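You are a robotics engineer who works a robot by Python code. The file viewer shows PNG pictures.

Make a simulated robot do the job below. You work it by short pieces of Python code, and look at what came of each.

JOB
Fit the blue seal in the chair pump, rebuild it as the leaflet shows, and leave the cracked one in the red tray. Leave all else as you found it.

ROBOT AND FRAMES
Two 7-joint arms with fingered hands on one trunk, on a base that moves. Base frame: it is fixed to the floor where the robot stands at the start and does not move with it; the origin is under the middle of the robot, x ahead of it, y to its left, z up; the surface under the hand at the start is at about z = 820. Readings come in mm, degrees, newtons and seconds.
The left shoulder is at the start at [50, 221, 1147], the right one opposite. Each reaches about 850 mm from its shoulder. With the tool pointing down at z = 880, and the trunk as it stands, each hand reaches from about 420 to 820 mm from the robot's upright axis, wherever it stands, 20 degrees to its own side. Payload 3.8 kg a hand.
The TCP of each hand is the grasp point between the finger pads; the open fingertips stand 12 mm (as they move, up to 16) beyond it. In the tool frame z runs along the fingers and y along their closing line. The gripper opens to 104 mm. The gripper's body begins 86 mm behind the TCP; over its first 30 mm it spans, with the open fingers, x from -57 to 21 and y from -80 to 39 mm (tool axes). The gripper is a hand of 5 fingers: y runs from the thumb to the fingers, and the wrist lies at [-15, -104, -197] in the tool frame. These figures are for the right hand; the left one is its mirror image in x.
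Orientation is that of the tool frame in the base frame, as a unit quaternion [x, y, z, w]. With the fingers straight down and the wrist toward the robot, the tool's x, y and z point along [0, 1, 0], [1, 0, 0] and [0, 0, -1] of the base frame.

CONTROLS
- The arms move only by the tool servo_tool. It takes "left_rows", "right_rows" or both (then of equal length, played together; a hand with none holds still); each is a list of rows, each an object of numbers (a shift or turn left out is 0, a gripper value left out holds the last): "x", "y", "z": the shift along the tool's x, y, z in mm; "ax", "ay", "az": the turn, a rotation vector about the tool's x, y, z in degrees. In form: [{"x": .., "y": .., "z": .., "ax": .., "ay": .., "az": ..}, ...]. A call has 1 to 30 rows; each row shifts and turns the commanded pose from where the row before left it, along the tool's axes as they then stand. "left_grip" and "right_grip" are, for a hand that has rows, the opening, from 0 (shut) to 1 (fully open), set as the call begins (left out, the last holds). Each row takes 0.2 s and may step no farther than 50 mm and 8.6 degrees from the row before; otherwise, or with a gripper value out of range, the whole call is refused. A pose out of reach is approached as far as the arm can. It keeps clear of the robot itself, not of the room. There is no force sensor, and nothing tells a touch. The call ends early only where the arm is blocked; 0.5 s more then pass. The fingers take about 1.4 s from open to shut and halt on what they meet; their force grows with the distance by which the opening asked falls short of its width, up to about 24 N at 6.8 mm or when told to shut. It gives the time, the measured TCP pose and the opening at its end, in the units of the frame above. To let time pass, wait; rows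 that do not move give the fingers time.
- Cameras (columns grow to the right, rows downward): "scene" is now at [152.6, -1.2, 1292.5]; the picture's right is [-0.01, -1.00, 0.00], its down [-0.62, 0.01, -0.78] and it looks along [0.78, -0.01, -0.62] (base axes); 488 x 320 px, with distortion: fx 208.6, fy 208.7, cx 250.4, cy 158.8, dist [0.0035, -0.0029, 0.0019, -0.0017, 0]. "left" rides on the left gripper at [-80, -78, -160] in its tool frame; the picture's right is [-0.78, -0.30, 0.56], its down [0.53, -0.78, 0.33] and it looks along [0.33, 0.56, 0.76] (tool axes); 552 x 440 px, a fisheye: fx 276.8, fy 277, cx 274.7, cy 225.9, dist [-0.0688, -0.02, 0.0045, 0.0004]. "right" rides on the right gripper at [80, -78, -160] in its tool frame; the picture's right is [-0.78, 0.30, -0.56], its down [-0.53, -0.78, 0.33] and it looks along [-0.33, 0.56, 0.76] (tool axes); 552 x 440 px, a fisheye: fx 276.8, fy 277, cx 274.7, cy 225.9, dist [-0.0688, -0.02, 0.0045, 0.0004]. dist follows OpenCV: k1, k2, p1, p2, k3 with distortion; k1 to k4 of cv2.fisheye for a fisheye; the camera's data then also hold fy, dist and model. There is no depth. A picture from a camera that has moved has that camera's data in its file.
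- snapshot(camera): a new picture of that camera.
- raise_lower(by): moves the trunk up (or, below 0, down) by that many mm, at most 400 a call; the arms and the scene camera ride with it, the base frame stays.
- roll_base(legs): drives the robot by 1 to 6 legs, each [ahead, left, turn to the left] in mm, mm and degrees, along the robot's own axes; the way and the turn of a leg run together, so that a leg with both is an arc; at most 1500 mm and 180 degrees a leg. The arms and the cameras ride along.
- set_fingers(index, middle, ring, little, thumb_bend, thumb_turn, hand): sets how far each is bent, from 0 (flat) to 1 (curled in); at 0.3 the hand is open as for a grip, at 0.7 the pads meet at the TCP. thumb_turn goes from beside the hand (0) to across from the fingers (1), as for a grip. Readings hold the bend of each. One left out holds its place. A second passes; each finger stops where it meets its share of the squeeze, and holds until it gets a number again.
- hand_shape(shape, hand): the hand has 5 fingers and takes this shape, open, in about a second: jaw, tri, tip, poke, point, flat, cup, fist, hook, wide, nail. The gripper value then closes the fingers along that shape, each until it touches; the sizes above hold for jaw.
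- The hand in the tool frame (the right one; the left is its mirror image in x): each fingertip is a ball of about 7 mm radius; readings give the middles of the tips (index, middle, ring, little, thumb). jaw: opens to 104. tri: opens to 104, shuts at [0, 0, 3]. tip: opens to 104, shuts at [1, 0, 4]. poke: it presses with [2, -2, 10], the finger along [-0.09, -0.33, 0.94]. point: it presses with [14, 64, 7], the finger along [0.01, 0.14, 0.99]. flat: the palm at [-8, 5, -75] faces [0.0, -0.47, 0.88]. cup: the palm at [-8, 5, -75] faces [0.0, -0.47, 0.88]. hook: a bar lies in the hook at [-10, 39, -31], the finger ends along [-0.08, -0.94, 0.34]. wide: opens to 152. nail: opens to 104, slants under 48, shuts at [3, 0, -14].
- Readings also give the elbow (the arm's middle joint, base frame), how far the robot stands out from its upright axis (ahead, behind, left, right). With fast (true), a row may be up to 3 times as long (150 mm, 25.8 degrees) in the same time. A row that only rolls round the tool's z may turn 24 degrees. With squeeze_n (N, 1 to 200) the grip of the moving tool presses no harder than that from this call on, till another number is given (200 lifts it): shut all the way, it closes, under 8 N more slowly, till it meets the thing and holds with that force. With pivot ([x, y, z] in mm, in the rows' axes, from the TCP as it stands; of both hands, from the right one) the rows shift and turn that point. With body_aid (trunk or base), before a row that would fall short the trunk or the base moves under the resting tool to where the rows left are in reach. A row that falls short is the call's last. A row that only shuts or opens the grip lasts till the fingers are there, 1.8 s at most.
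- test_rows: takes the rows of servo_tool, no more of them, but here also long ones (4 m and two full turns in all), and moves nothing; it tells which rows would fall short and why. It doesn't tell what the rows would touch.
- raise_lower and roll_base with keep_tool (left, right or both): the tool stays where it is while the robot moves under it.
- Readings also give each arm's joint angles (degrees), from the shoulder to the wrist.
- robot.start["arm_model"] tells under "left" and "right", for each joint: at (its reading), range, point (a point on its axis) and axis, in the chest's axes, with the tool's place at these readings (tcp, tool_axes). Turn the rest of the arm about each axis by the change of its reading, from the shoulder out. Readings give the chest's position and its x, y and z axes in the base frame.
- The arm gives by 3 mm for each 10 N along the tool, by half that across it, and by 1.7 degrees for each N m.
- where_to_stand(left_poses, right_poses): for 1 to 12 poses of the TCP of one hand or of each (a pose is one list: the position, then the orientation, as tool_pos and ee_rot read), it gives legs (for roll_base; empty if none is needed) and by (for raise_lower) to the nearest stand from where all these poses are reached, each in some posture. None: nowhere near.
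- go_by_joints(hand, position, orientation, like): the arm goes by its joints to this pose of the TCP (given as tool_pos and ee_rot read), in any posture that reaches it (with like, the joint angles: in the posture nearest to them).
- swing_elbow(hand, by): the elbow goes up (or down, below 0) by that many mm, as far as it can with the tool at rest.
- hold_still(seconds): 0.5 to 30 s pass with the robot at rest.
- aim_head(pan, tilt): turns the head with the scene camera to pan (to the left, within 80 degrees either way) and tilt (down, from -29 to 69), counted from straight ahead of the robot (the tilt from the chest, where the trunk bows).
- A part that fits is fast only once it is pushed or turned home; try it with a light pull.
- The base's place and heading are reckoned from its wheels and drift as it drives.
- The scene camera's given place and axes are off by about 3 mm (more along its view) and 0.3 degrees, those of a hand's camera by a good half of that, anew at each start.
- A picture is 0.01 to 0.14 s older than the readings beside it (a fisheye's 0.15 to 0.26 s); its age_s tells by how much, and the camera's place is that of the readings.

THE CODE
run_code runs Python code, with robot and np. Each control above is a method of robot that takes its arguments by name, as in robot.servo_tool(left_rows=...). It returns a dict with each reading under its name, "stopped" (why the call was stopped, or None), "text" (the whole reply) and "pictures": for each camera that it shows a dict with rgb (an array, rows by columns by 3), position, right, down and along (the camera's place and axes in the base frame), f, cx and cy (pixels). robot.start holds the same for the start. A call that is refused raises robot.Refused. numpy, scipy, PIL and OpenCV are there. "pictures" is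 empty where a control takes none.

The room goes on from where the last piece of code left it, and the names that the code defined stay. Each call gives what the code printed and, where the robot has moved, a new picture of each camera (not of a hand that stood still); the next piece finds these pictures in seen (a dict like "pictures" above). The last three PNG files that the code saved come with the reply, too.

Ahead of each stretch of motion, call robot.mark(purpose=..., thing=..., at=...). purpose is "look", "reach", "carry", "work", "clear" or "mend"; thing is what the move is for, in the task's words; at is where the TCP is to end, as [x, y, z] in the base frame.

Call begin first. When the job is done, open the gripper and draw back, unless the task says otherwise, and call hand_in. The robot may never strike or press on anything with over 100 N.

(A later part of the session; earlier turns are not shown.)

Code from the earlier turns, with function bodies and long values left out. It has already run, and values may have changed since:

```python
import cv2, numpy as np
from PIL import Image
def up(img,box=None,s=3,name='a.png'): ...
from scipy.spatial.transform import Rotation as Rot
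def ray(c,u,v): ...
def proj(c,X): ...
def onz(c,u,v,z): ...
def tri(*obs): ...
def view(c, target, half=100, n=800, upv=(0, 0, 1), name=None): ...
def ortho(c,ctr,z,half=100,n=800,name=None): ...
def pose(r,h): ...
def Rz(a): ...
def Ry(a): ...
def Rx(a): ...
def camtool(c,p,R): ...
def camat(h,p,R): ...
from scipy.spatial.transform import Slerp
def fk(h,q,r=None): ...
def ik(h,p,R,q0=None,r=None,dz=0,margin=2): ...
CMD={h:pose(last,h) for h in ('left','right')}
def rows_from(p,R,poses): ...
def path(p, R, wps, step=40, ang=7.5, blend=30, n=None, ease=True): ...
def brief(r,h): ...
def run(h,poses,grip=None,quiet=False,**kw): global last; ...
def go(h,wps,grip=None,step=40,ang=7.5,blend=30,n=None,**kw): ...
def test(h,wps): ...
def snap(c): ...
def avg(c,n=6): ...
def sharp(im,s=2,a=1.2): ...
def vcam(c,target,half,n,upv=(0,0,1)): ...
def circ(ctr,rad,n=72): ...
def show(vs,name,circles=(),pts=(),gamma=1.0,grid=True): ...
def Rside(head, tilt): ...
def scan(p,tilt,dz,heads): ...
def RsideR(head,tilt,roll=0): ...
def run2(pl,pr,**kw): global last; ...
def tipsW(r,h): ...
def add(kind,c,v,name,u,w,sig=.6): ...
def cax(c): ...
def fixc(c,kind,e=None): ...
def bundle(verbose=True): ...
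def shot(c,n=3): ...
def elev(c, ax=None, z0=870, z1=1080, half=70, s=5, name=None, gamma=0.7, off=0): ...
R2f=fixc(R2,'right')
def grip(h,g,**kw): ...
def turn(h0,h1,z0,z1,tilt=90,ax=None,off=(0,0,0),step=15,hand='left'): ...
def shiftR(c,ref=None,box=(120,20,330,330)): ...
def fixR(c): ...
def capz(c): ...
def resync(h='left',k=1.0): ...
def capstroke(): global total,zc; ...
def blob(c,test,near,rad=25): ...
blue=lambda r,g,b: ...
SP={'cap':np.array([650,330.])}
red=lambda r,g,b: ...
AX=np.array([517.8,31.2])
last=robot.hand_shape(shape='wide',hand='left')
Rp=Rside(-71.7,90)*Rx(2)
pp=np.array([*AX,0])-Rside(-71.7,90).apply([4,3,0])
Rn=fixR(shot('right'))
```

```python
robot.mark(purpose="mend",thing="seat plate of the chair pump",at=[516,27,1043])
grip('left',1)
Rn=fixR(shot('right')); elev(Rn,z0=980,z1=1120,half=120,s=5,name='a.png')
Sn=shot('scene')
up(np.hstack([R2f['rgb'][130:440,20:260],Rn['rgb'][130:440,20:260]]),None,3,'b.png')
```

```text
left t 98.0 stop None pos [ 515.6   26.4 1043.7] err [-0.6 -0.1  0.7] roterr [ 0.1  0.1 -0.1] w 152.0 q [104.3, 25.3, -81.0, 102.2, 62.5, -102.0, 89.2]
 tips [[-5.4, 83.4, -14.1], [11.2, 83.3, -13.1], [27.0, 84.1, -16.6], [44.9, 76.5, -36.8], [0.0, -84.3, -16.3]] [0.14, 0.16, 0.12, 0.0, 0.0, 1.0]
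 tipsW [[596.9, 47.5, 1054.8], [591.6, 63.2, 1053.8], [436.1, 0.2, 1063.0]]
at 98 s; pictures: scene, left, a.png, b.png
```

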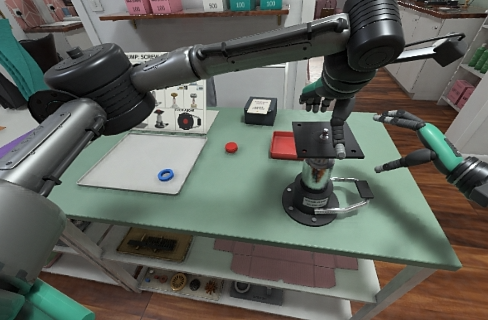

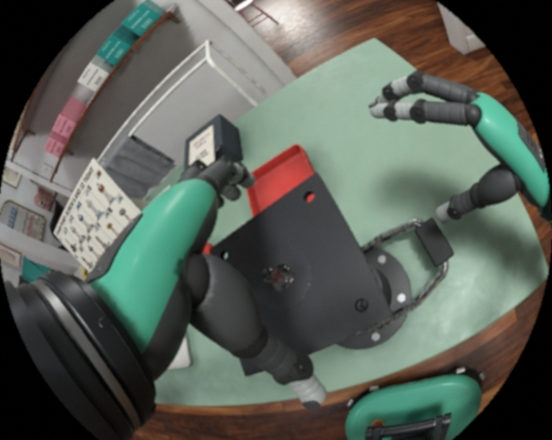

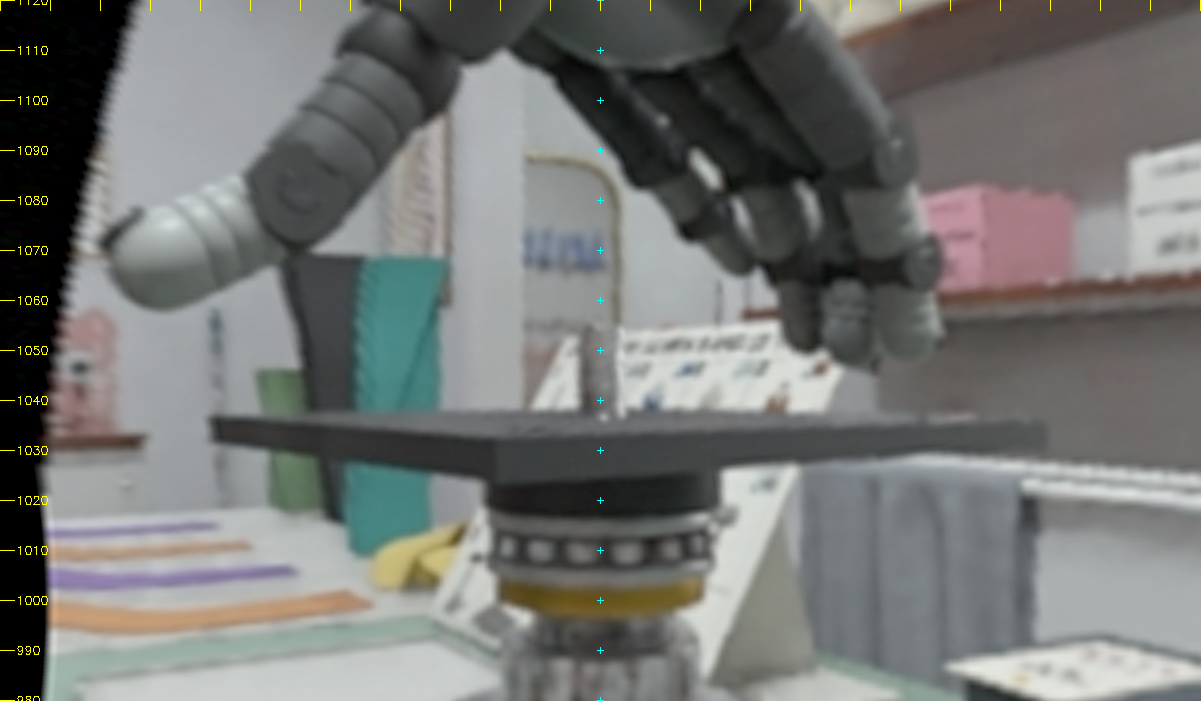

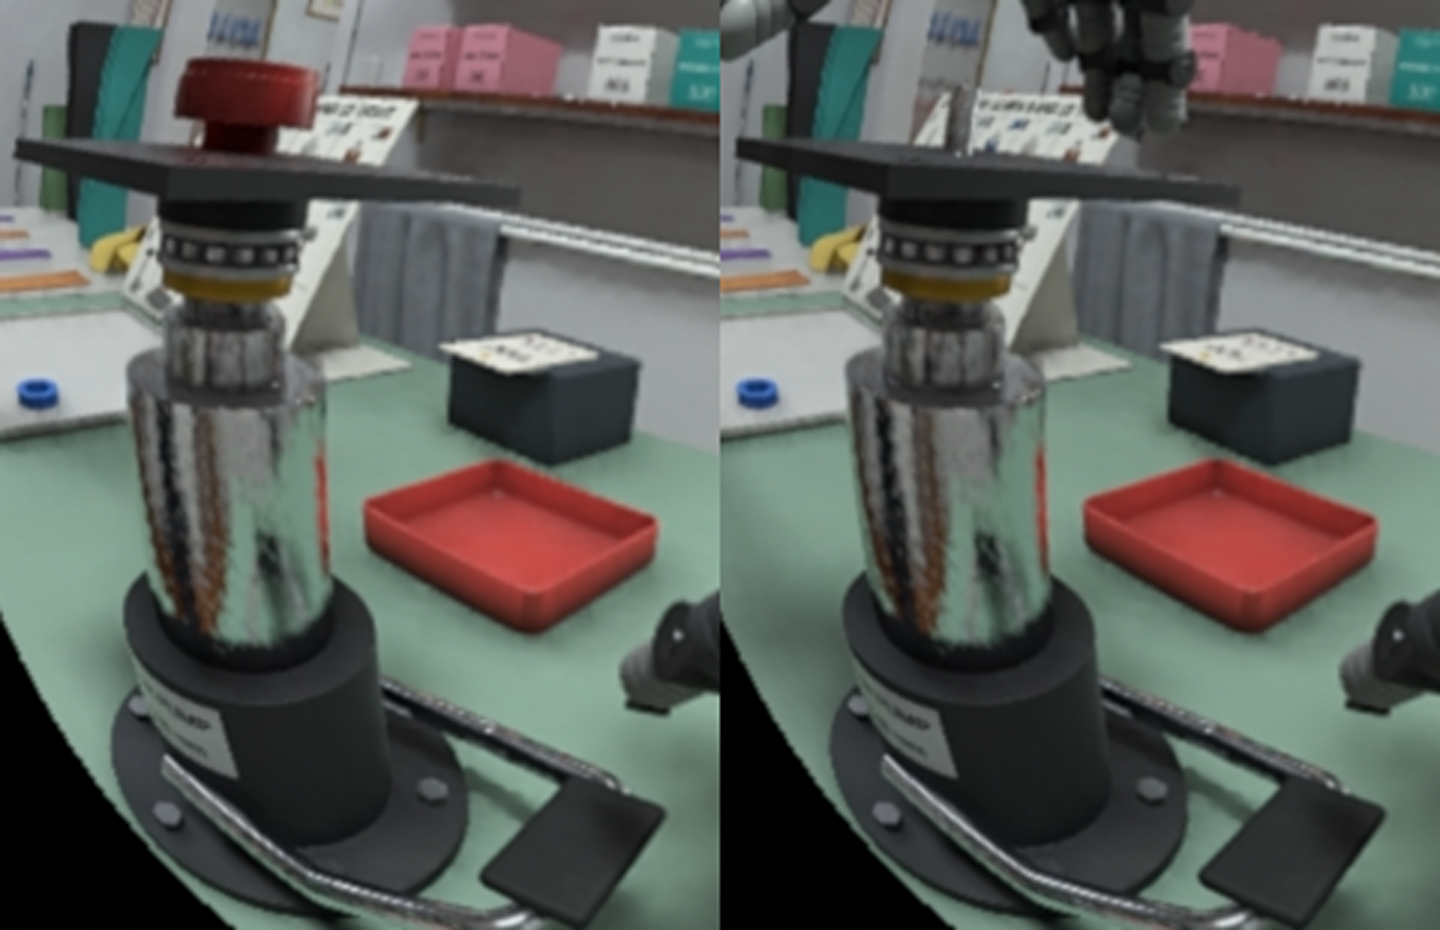

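```python
Rp=Rside(-71.7,90)*Rx(-1)
pp=np.array([*AX,0])-Rside(-71.7,90).apply([3,5,0])
go('left',[(pp+[0,0,1027.5],Rp)],n=3)
grip('left',0)
Ra=fixR(shot('right'))
go('left',[(pp+[0,0,1031.5],Rp)],n=3); print(last['left_fingertips'])
Rn=fixR(shot('right'))
Image.fromarray(np.vstack([elev(q,z0=995,z1=1080,half=100,s=6) for q in (Ra,Rn)])).save('a.png')
```

```text
left t 99.0 stop None pos [ 515.5   26.7 1027.6] err [ 1.5 -0.1  0.1] roterr [-0.3 -0.  -0.1] w 152.0 q [103.1, 25.9, -82.9, 105.5, 58.5, -101.1, 92.0]
left t 101.4 stop None pos [ 515.    26.6 1027.4] err [ 1.  -0.2 -0.1] roterr [-0.3 -0.  -0.1] w 122.5 q [103.0, 26.0, -82.9, 105.5, 58.5, -101.1, 92.0]
 tips [[-5.9, 69.0, -4.2], [10.6, 68.7, -1.8], [27.6, 69.3, -4.9], [41.9, 59.2, -20.0], [0.4, -60.7, -0.1]] [0.25, 0.25, 0.24, 0.28, 0.15, 0.98]
 tipsW [[582.3, 42.6, 1032.8], [576.9, 58.2, 1030.3], [457.2, 8.0, 1026.5]]
left t 102.3 stop None pos [ 514.4   26.7 1027.6] err [ 0.4 -0.1 -3.9] roterr [-0.2  0.2 -0.2] w 121.1 q [103.1, 26.1, -82.6, 105.8, 58.7, -101.4, 92.0]
[[-5.9, 69.0, -4.2], [11.1, 69.0, -0.7], [27.6, 69.3, -4.9], [41.9, 59.2, -20.0], [0.4, -60.7, -0.1]]
at 102 s; pictures: scene, left, a.png
```

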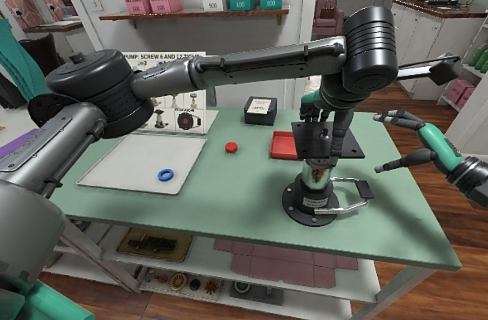

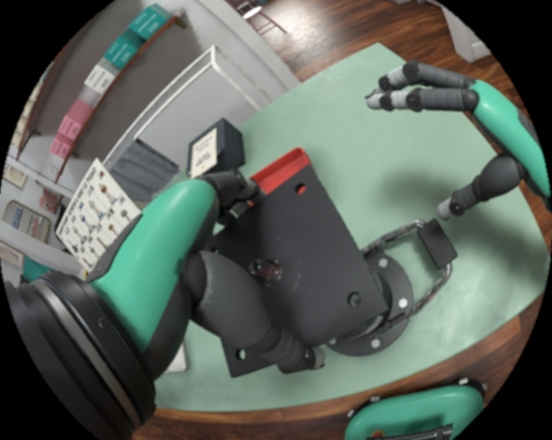

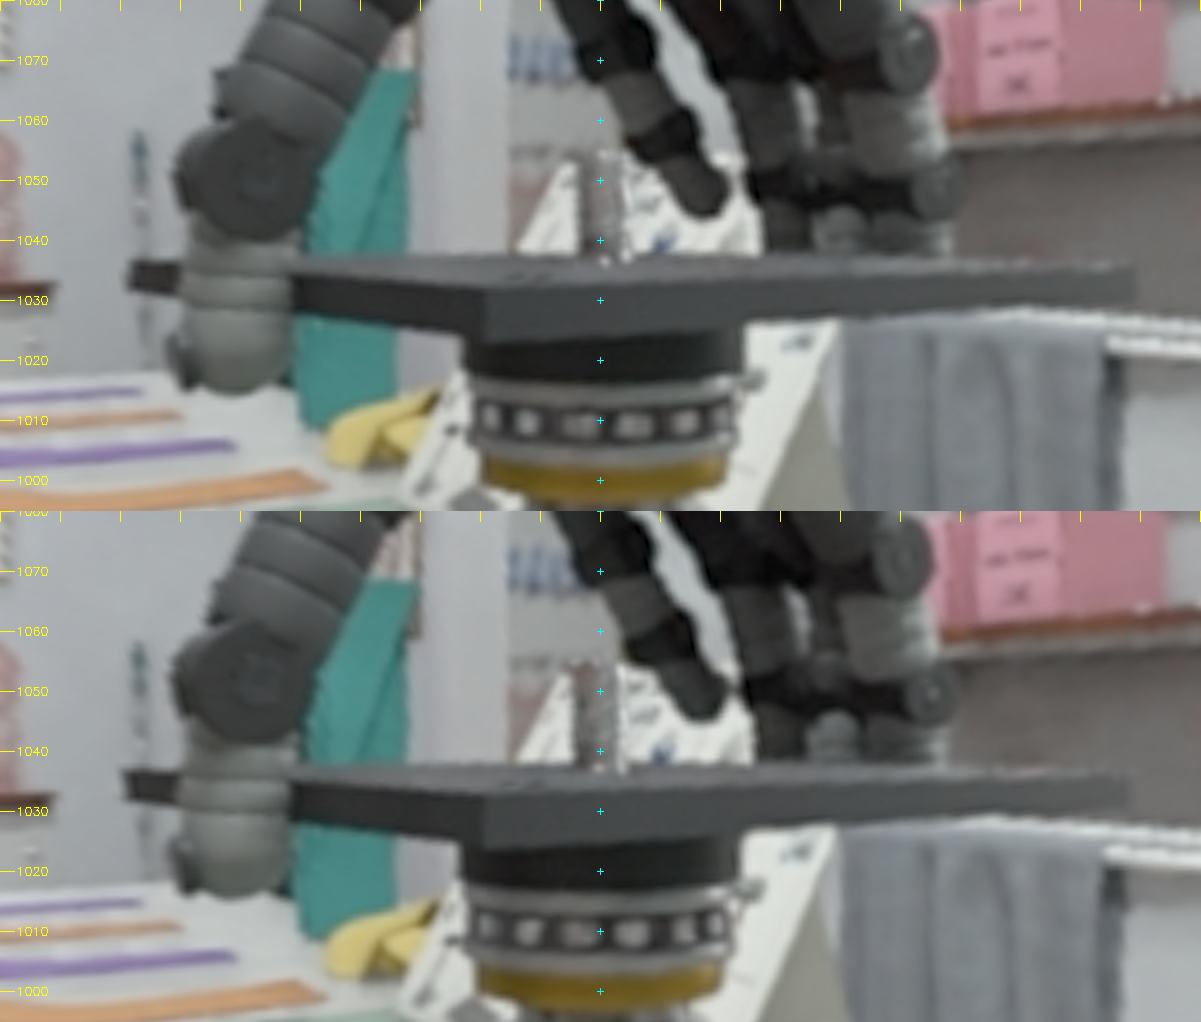

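```python
def flow(c0,c1,pts,w=9):
    g=lambda q:cv2.cvtColor(q['rgb'],cv2.COLOR_RGB2GRAY)
    p=np.array(pts,np.float32).reshape(-1,1,2)
    q,st,er=cv2.calcOpticalFlowPyrLK(g(c0),g(c1),p,None,winSize=(2*w+1,2*w+1),maxLevel=1,criteria=(3,50,1e-4))
    return (q-p).reshape(-1,2).round(2).tolist()
pts=[(76,401),(164,393),(241,400),(233,305),(96,226),(34,262),(100,300),(93,372)]
print('bolt,bolt,pedal,tray,washer,seal,sleeve,label')
print(flow(R2f,Ra,pts)); print(flow(Ra,Rn,pts))
up(Rn['rgb'][150:260,40:160],None,9,'a.png')
```

```text
bolt,bolt,pedal,tray,washer,seal,sleeve,label
[[0.10999999940395355, 0.019999999552965164], [0.09000000357627869, 0.019999999552965164], [0.1599999964237213, -0.09000000357627869], [0.23000000417232513, -0.05999999865889549], [0.18000000715255737, 0.18000000715255737], [0.17000000178813934, 0.10000000149011612], [0.28999999165534973, -0.019999999552965164], [-0.05999999865889549, 0.10000000149011612]]
[[-0.5799999833106995, -0.1599999964237213], [-0.5600000023841858, -0.12999999523162842], [-0.6600000262260437, -0.07999999821186066], [-0.30000001192092896, -0.28999999165534973], [-0.6299999952316284, -0.6899999976158142], [-0.2199999988079071, -0.05999999865889549], [-0.6299999952316284, -0.09000000357627869], [-0.6399999856948853, -0.20000000298023224]]
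at 102 s; pictures: a.png
```

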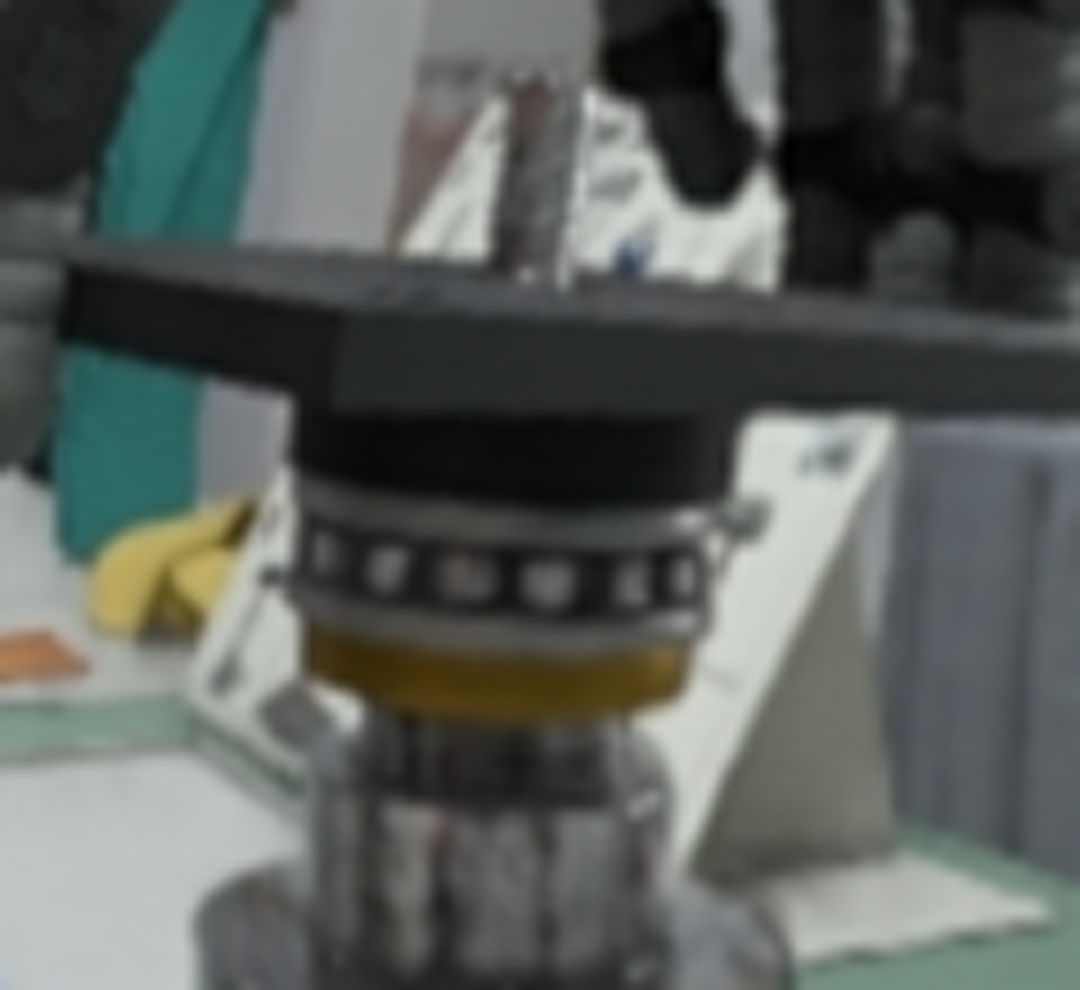

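```python
def about(p,R,deg,dz=0,ax=None):
    ax=AX if ax is None else ax; c=np.array([*ax[:2],0]); return (c+Rz(deg).apply(p-c)+[0,0,dz],Rz(deg)*R)
p0,R0_=CMD['left']
run('left',[about(p0,R0_,-1.5,1),about(p0,R0_,-3,2),about(p0,R0_,-1.5,2.5),about(p0,R0_,0,3)]); print(last['left_fingertips'])
Rm=fixR(shot('right'))
Image.fromarray(np.vstack([elev(q,z0=995,z1=1080,half=100,s=6) for q in (Rn,Rm)])).save('a.png')
```

```text
left t 103.4 stop None pos [ 514.5   26.5 1030.9] err [ 0.5 -0.3 -3.6] roterr [-0.2  0.2 -0.3] w 121.0 q [103.2, 26.0, -82.2, 105.6, 58.9, -101.6, 91.6]
[[-5.9, 69.0, -4.2], [11.1, 69.0, -0.7], [26.9, 69.4, -5.1], [43.0, 59.4, -21.6], [0.4, -60.7, -0.1]]
at 103 s; pictures: scene, left, a.png
```

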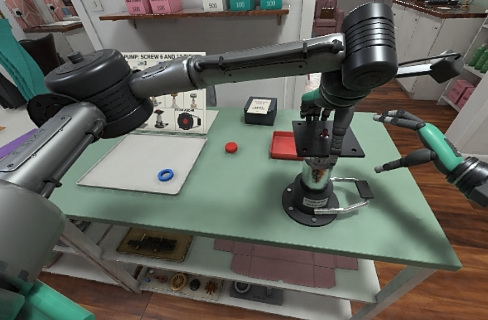

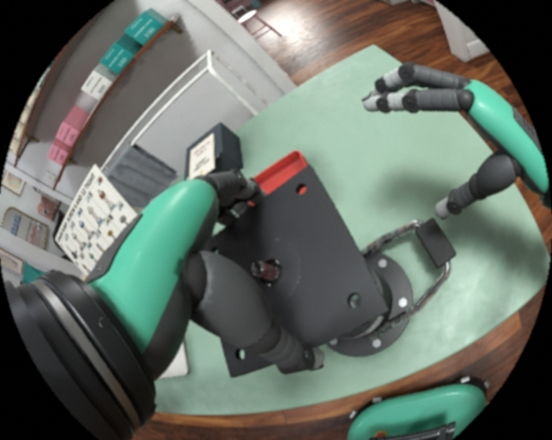

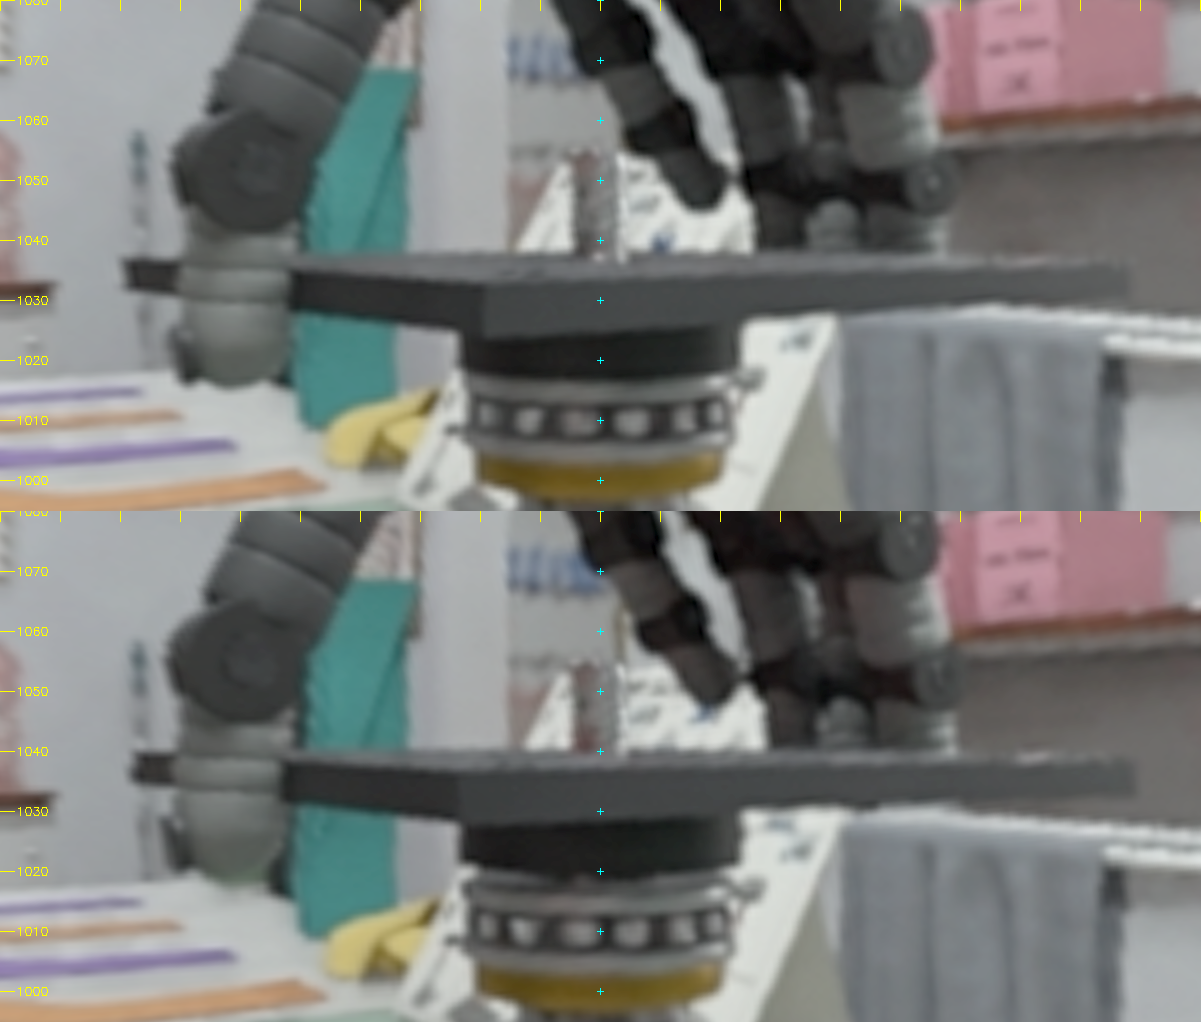

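```python
robot.mark(purpose="carry",thing="seat plate of the chair pump",at=[520,270,830])
La=shot('left')
go('left',[(pp+[0,0,1076],Rp)],step=6); print(last['left_fingertips'])
Rn=fixR(shot('right')); Lb=shot('left')
elev(Rn,z0=990,z1=1120,half=100,s=6,name='a.png')
up(np.hstack([La['rgb'][160:400,190:410],Lb['rgb'][160:400,190:410]]),None,3,'b.png')
```

```text
left t 105.4 stop None pos [ 513.7   26.5 1076.5] err [-0.3 -0.3  0.5] roterr [-0.2  0.2 -0.3] w 121.1 q [107.8, 24.9, -79.5, 103.0, 63.2, -104.3, 89.0]
[[-5.9, 69.0, -4.2], [11.0, 68.0, -0.6], [26.9, 69.4, -5.1], [42.8, 60.3, -21.5], [1.8, -60.8, 0.0]]
at 105 s; pictures: scene, left, a.png, b.png
```

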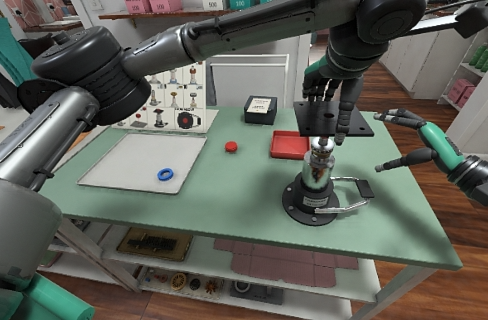

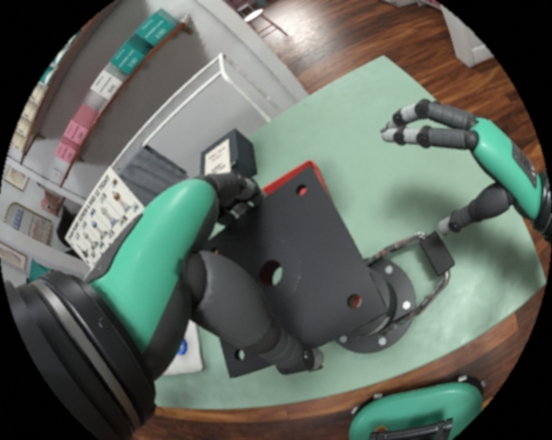

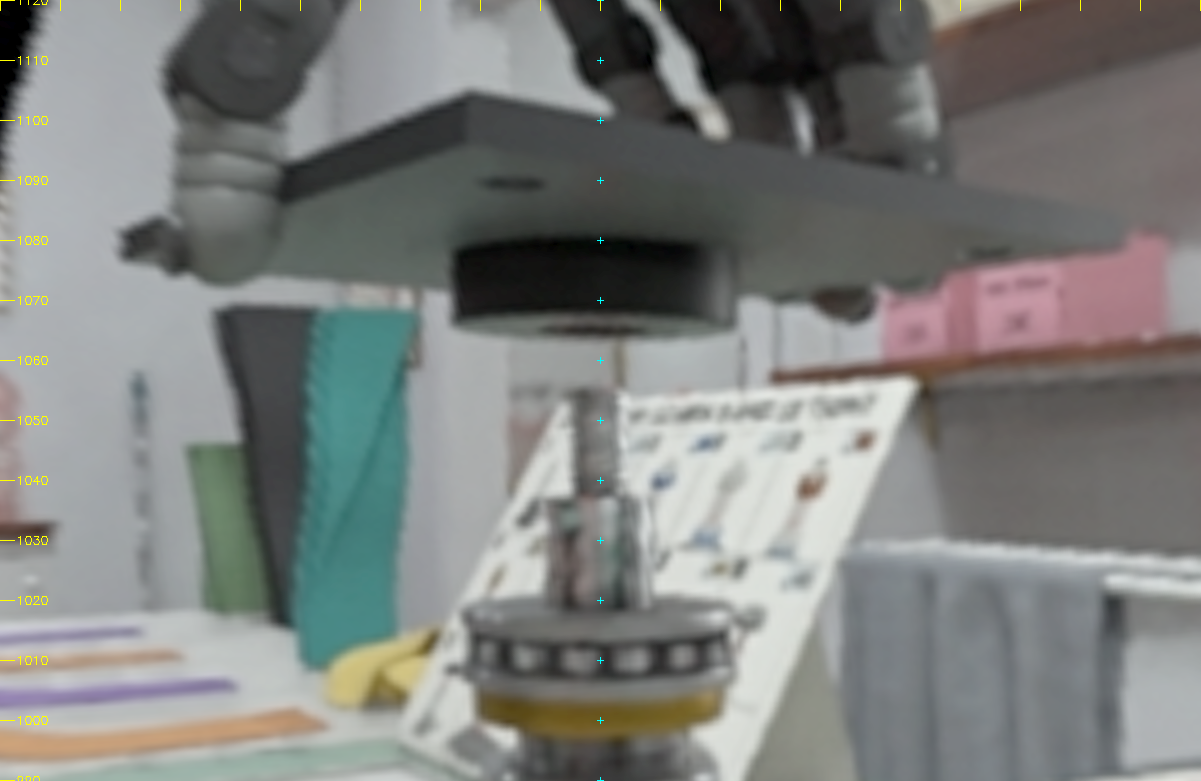

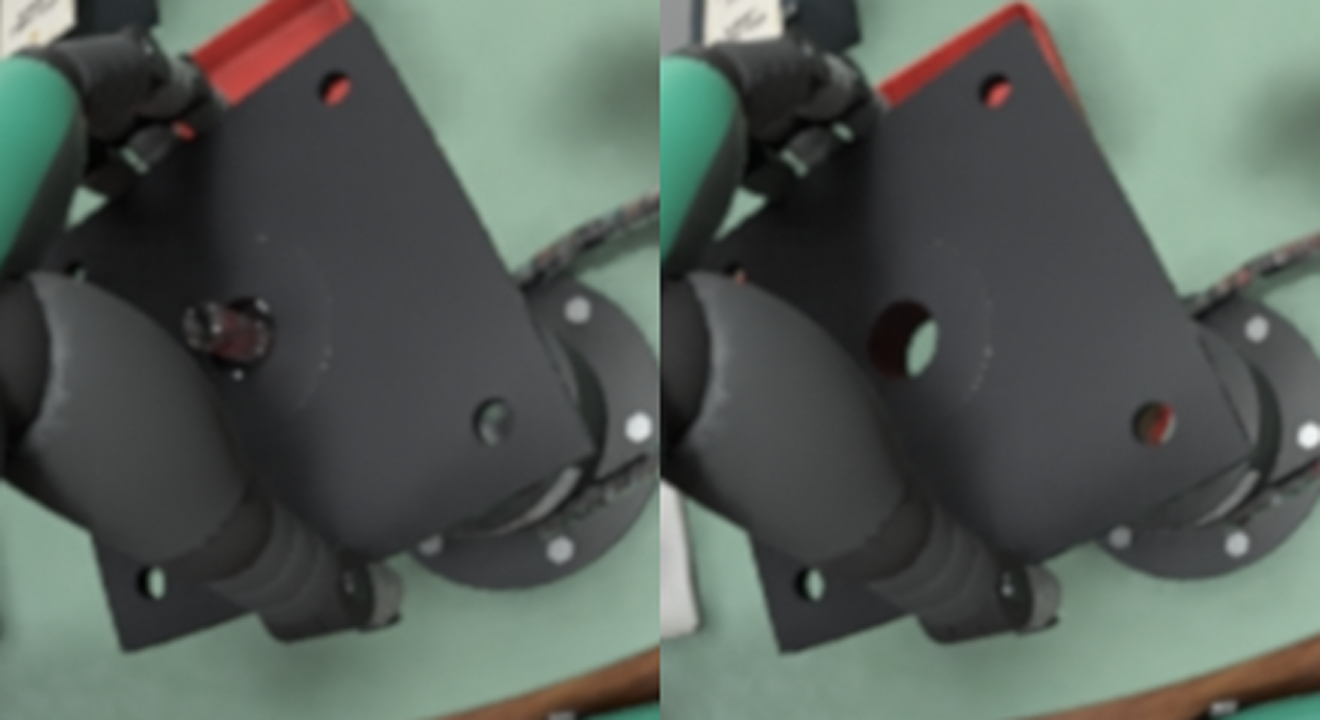

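```python
offP=pp[:2]-AX   # TCP minus plate centre
SP['plate']=np.array([510,262.]); tp_=np.r_[SP['plate']+offP,0]
ps=path(*CMD['left'],[(tp_+[2,-70,1078],Rp),(tp_+[0,0,960],Rp),(tp_+[0,0,843],Rp)],step=32,blend=70)
ps+=path(*ps[-1],[(tp_+[0,0,829],Rp)],step=5,ease=False)
run('left',ps); print(last['left_fingertips'])
La=shot('left')
```

```text
left t 109.3 stop None pos [505.8 257.1 831.1] err [-0.4 -0.5  2.1] roterr [ 0.1 -0.2 -0. ] w 121.6 q [80.3, 66.5, -91.8, 118.4, 35.9, -69.1, 83.5]
[[-5.7, 68.4, -4.7], [11.0, 68.0, -0.6], [26.9, 68.5, -5.1], [42.8, 61.0, -22.2], [0.1, -61.5, -0.3]]
at 109 s; pictures: scene, left
```

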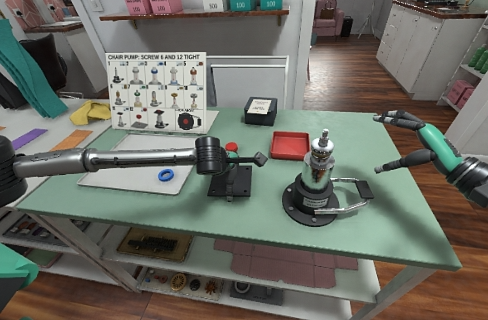

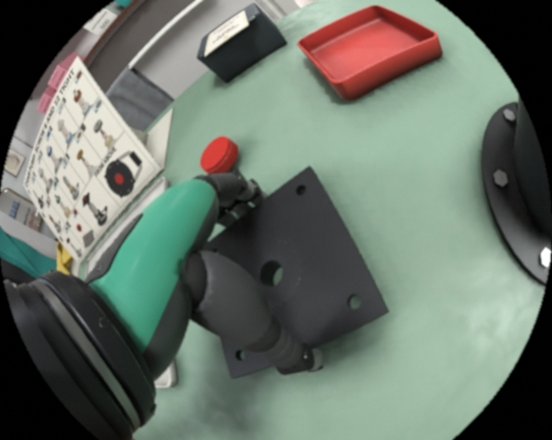

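```python
PL={'plate':(pose(last,'left'),La)}
robot.mark(purpose="clear",thing="seat plate of the chair pump",at=[506,257,900])
grip('left',1)
Lb=shot('left'); PL['plate_rel']=(pose(last,'left'),Lb)
resync(k=.7)
Rv=Rside(-95,90)
robot.mark(purpose="reach",thing="bearing of the chair pump",at=[*AX,1020])
go('left',[(tp_+[0,0,960],Rp),([512,170,1085],Rv),([*AX,1085],Rv)],step=48,blend=60)
last=robot.hand_shape(shape='tri',hand='left'); brief(last,'left')
Rn=fixR(shot('right')); print(flow(R2f,Rn,pts)); Ln=shot('left')
elev(Rn,z0=950,z1=1100,half=70,s=6,name='a.png')
show([vcam(Ln,[*AX,1020],60,700)],'b.png',circles=[([*AX,1020],22),([*AX,1055],4),([*AX,1037],8)],gamma=.8)
```

```text
left t 110.8 stop None pos [507.5 258.  829.2] err [1.3 0.4 0.2] roterr [0.2 0.  0.1] w 152.2 q [80.2, 66.3, -91.8, 118.1, 36.0, -69.2, 83.4]
 tips [[-4.8, 82.6, -13.3], [10.8, 83.5, -14.7], [28.6, 82.8, -16.5], [45.9, 76.5, -37.1], [-0.3, -82.6, -15.1]] [0.14, 0.16, 0.13, 0.0, 0.0, 1.0]
 tipsW [[587.2, 279.4, 843.9], [583.1, 294.5, 845.4], [429.0, 231.5, 842.8]]
left t 113.3 stop None pos [ 514.7   28.6 1083.7] err [-3.1 -2.6 -1.3] roterr [ 0.2 -0.1  0.2] w 152.2 q [107.6, 32.2, -78.0, 105.9, 67.9, -90.5, 66.8]
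left t 114.2 stop None pos [ 514.9   29.  1083.6] err [-2.9 -2.2 -1.4] roterr [ 0.2 -0.2  0.2] w 104.1 q [107.5, 32.4, -77.9, 106.0, 67.9, -90.4, 66.8]
[[-0.019999999552965164, 0.05000000074505806], [-0.09000000357627869, -0.029999999329447746], [-0.05999999865889549, 0.019999999552965164], [-0.05999999865889549, 0.0], [-0.14000000059604645, -1.3700000047683716], [0.09000000357627869, 0.12999999523162842], [-0.029999999329447746, 0.12999999523162842], [0.07999999821186066, -0.10000000149011612]]
at 114 s; pictures: scene, left, a.png, b.png
```

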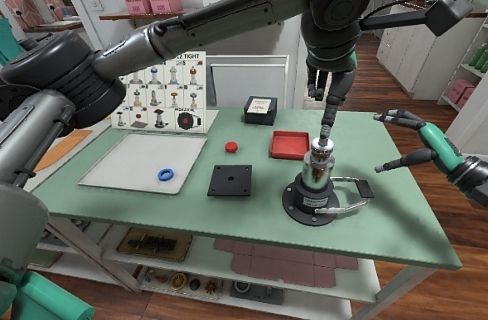

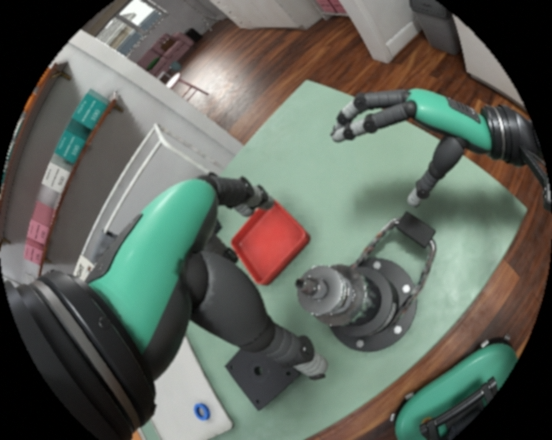

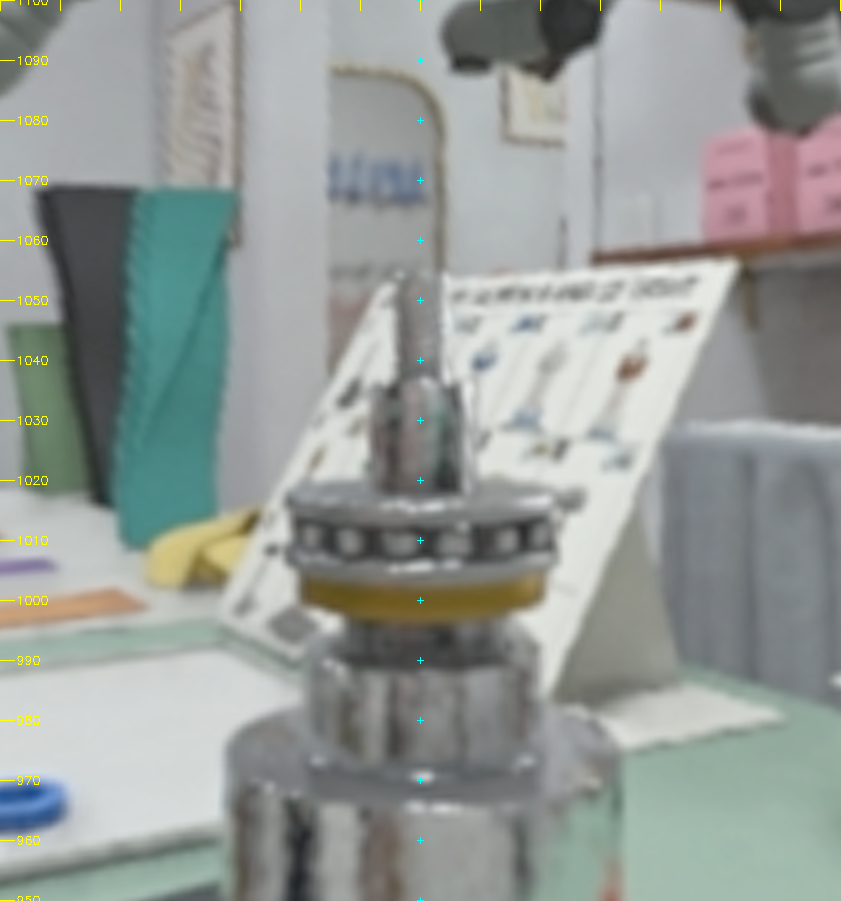

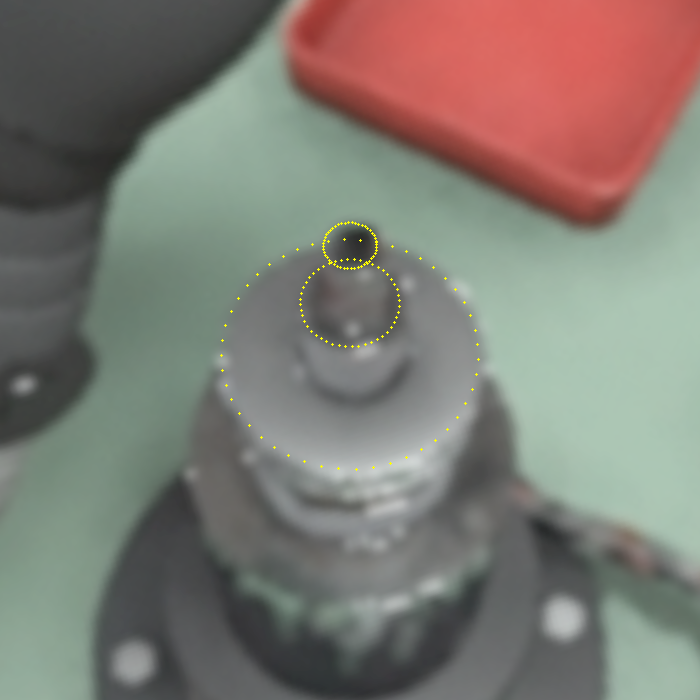

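```python
resync()
go('left',[([*AX,1060],Rv),([*AX,1018.5],Rv)],grip=.62,step=22,blend=10)
grip('left',0,squeeze_n=14)
Rn=fixR(shot('right')); elev(Rn,z0=970,z1=1110,half=70,s=6,name='a.png')
```

```text
left t 115.5 stop None pos [ 520.1   33.4 1019.6] err [2.3 2.2 1.1] roterr [ 0.2 -0.  -0.3] w 56.1 q [102.2, 34.7, -82.6, 109.3, 61.7, -84.8, 69.2]
left t 117.5 stop None pos [ 520.3   33.4 1019.3] err [2.5 2.2 0.8] roterr [ 0.2 -0.  -0.3] w 36.4 q [102.2, 34.7, -82.7, 109.3, 61.7, -84.8, 69.2]
 tips [[-8.9, 22.9, 3.3], [8.6, 23.1, 3.1], [25.4, -6.9, -60.1], [36.0, -8.0, -66.2], [-0.5, -30.6, 2.5]] [0.58, 0.59, 0.98, 1.0, 0.55, 1.0]
 tipsW [[542.3, 22.4, 1016.0], [544.1, 39.9, 1016.2], [489.8, 35.7, 1016.8]]
at 117 s; pictures: scene, left, a.png
```

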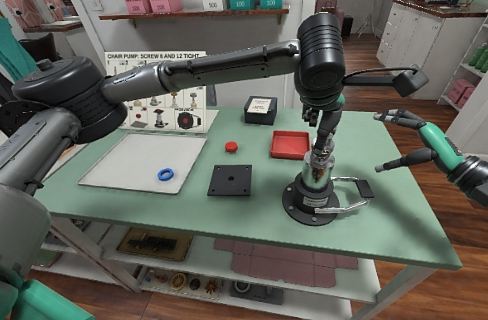

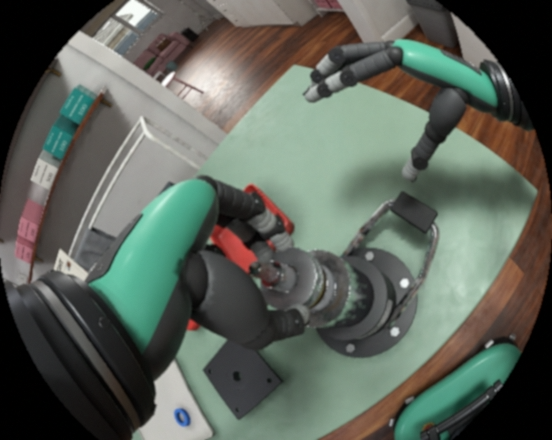

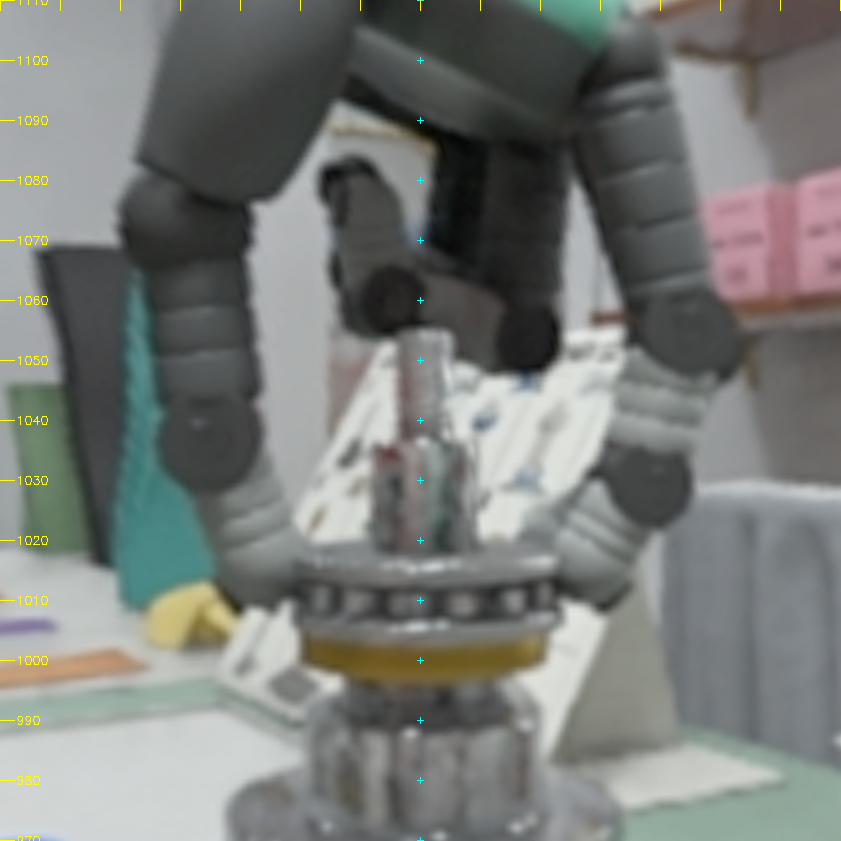

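```python
CMD['left']=(CMD['left'][0]+[2.0,2.0,.5],CMD['left'][1])
MO=np.array([410,392.]); MU=np.array([.973,.232]); MV=np.array([-.232,.973])
def mat(u,v): return MO+u*MU+v*MV
SP.update(bearing=mat(225,65),yellow=mat(152,75),sleeve=mat(220,275),wiper=mat(145,170),nut=mat(222,170),bush=mat(62,262),white=mat(62,170))
print(SP)
robot.mark(purpose="carry",thing="bearing of the chair pump",at=[*SP['bearing'],838])
p0=CMD['left'][0]
go('left',[([p0[0],p0[1]-1.5,1028],Rv),([p0[0],p0[1]-1.5,1080],Rv)],step=12,blend=3); print(last['left_fingertips'])
Rn=fixR(shot('right')); elev(Rn,z0=970,z1=1110,half=70,s=6,name='a.png')
```

```text
{'cap': array([650., 330.]), 'plate': array([510., 262.]), 'bearing': array([613.8, 507.4]), 'yellow': array([540.5, 500.2]), 'sleeve': array([560.3, 710.6]), 'wiper': array([511.6, 591. ]), 'nut': array([586.6, 608.9]), 'bush': array([409.5, 661.3]), 'white': array([430.9, 571.8])}
left t 119.3 stop None pos [ 520.3   31.  1079.6] err [ 0.5 -0.7 -0.4] roterr [ 0.1 -0.1 -0.3] w 34.1 q [106.7, 32.7, -77.6, 105.6, 67.4, -89.9, 65.6]
[[-8.6, 22.4, 4.5], [8.1, 20.7, 3.3], [24.7, -5.2, -66.1], [36.9, -4.1, -70.8], [-2.0, -29.4, 2.1]]
at 119 s; pictures: scene, left, a.png
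```

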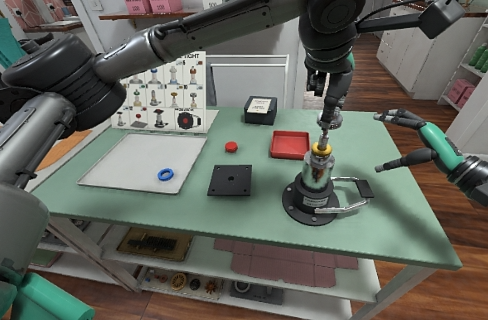

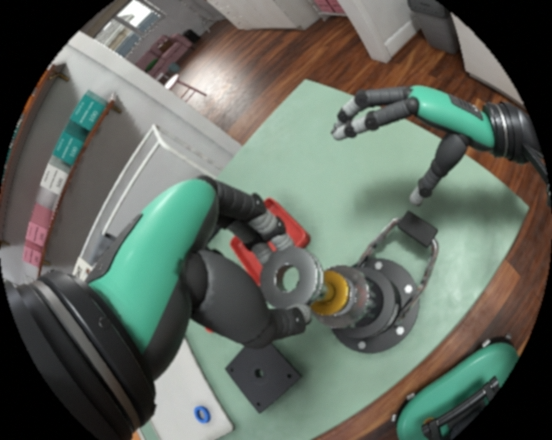

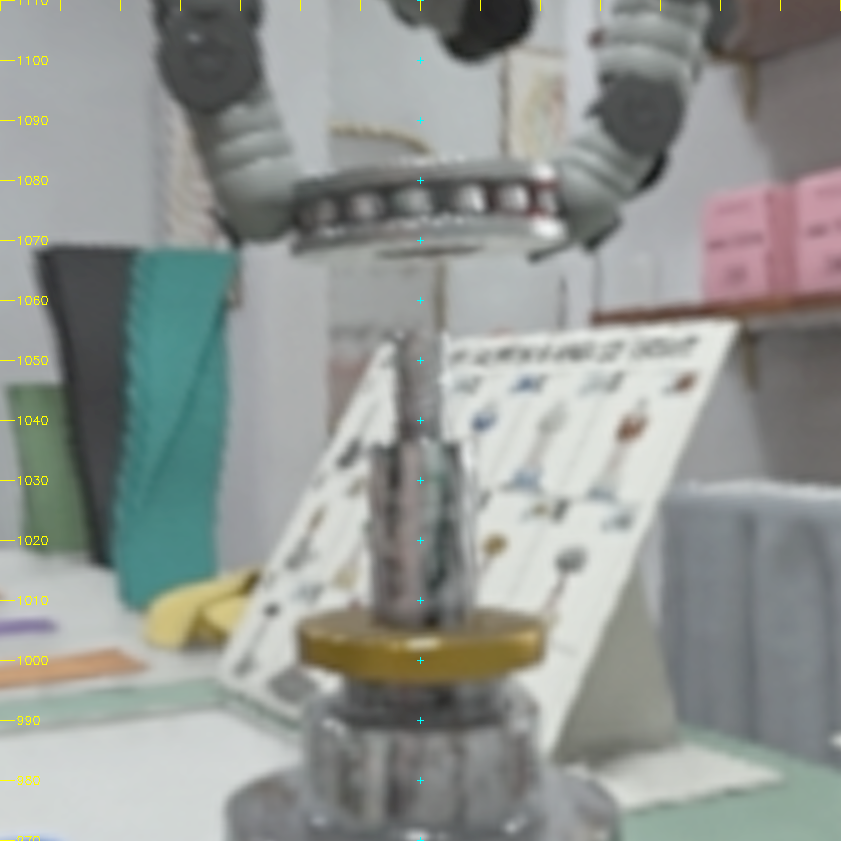

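```python
def carry_down(spot,z,R,via=None,step=45):
    p0,R0=CMD['left']; spot=np.array(spot[:2],float)
    via=via if via is not None else [p0[0]+.3*(spot[0]-p0[0]),p0[1]+.3*(spot[1]-p0[1]),p0[2]]
    Rm=Slerp([0,1],Rot.concatenate([R0,R]))(.3)
    ps=path(p0,R0,[(via,Rm),([*spot,z+90],R),([*spot,z+12],R)],step=step,blend=60)
    ps+=path(*ps[-1],[([*spot,z],R)],step=6,ease=False)
    return run('left',ps)
Rb=Rside(-70,90)
carry_down(SP['bearing'],837.5,Rb); print(last['left_fingertips'])
La=shot('left')
robot.mark(purpose="clear",thing="bearing of the chair pump",at=[*SP['bearing'],900])
grip('left',.56)
Lb=shot('left'); PL['bearing']=(CMD['left'],Lb)
up(np.hstack([La['rgb'][220:340,235:355],Lb['rgb'][220:340,235:355]]),None,5,'a.png')
```

```text
left t 123.3 stop None pos [614.4 508.2 837.9] err [0.6 0.8 0.4] roterr [ 0.3 -0.  -0.2] w 34.6 q [82.0, 66.5, -86.4, 70.2, 67.2, -44.3, 34.2]
[[-8.6, 22.4, 4.5], [8.8, 20.5, 3.0], [24.3, -4.3, -65.1], [36.9, -4.1, -70.8], [1.0, -29.3, 3.4]]
left t 125.0 stop None pos [614.  507.1 837.6] err [ 0.2 -0.3  0.1] roterr [ 0.3 -0.  -0. ] w 58.2 q [82.0, 66.5, -86.4, 70.3, 67.2, -44.4, 34.2]
 tips [[-8.4, 35.6, 4.8], [8.0, 35.6, 3.7], [25.1, -7.2, -56.0], [35.9, -7.9, -61.7], [1.0, -38.1, 3.0]] [0.48, 0.48, 0.95, 0.97, 0.48, 1.0]
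 tipsW [[650.3, 511.4, 832.8], [644.7, 526.8, 834.0], [577.8, 495.1, 834.5]]
at 125 s; pictures: scene, left, a.png
```

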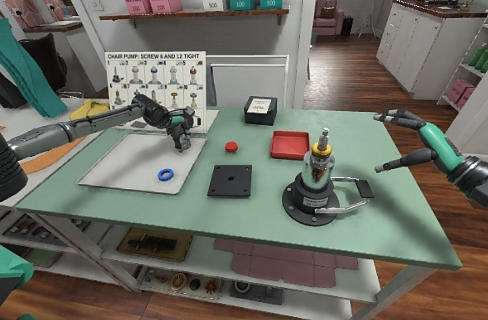

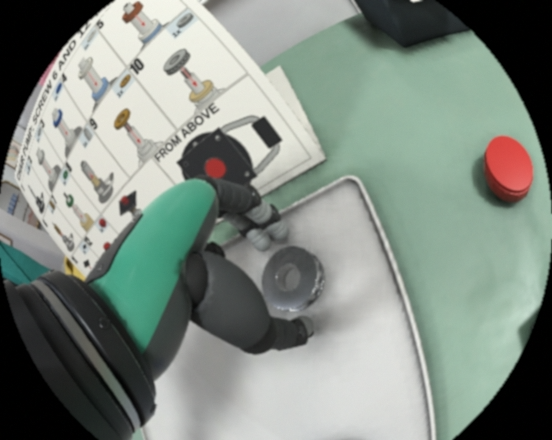

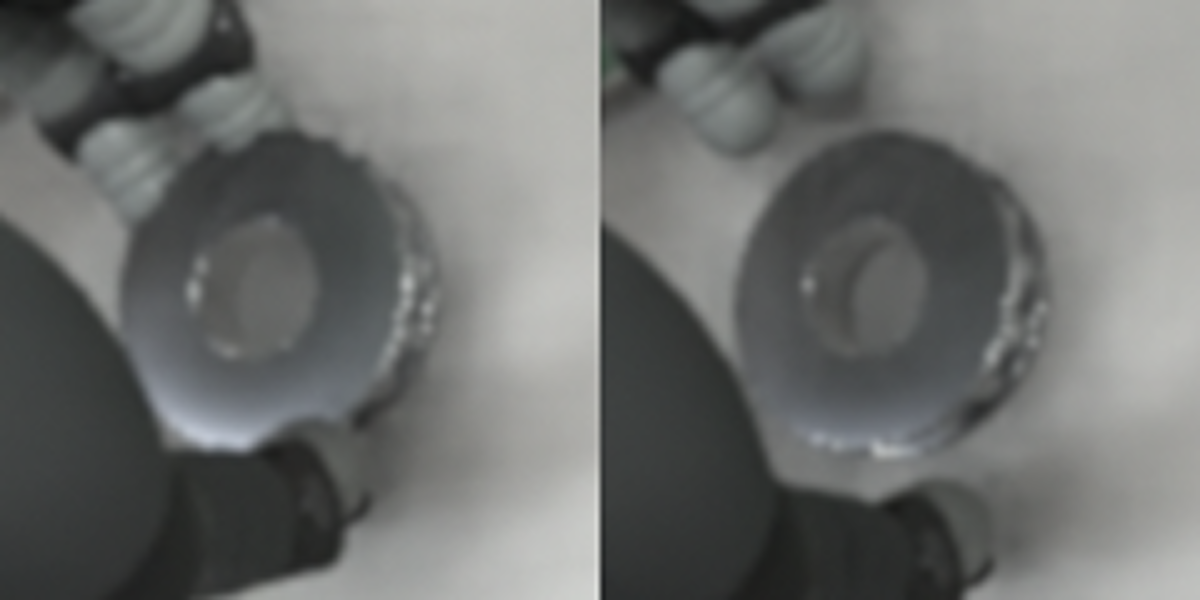

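```python
def back_to_rod(R,z,grip=None,top=1085,p=None,last_step=12):
    p0,R0=CMD['left']; tgt=np.array([*AX,z]) if p is None else np.array(p,float)
    via=[tgt[0]+.3*(p0[0]-tgt[0]),tgt[1]+.3*(p0[1]-tgt[1]),top]
    ps=path(p0,R0,[(p0+[0,0,90],R0),(via,R),([tgt[0],tgt[1],top],R),(tgt+[0,0,24],R)],step=48,blend=45)
    ps+=path(*ps[-1],[(tgt,R)],step=last_step,ease=False)
    return run('left',ps,grip=grip)
robot.mark(purpose="reach",thing="yellow washer of the chair pump",at=[*AX,1009])
back_to_rod(Rv,1008.5,grip=.58,top=1095)
Ln=shot('left')
grip('left',0,squeeze_n=10)
Rn=fixR(shot('right')); elev(Rn,z0=970,z1=1110,half=70,s=6,name='a.png')
```

```text
left t 129.2 stop None pos [ 519.8   30.6 1009.3] err [ 2.  -0.6  0.8] roterr [ 0.1 -0.1  0.2] w 58.8 q [102.4, 34.6, -84.1, 109.9, 61.1, -84.1, 70.8]
left t 130.7 stop None pos [ 519.5   30.4 1009.8] err [ 1.7 -0.8  1.3] roterr [ 0.1 -0.1  0.2] w 36.0 q [102.4, 34.6, -84.1, 109.9, 61.2, -84.2, 70.8]
 tips [[-9.8, 23.0, 4.1], [7.6, 24.2, 2.5], [25.1, -7.2, -56.0], [36.5, -8.1, -62.9], [-0.4, -27.1, 3.1]] [0.57, 0.57, 0.96, 0.97, 0.56, 1.0]
 tipsW [[541.6, 18.7, 1005.7], [544.3, 36.0, 1007.3], [492.5, 32.3, 1006.7]]
at 131 s; pictures: scene, left, a.png
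```

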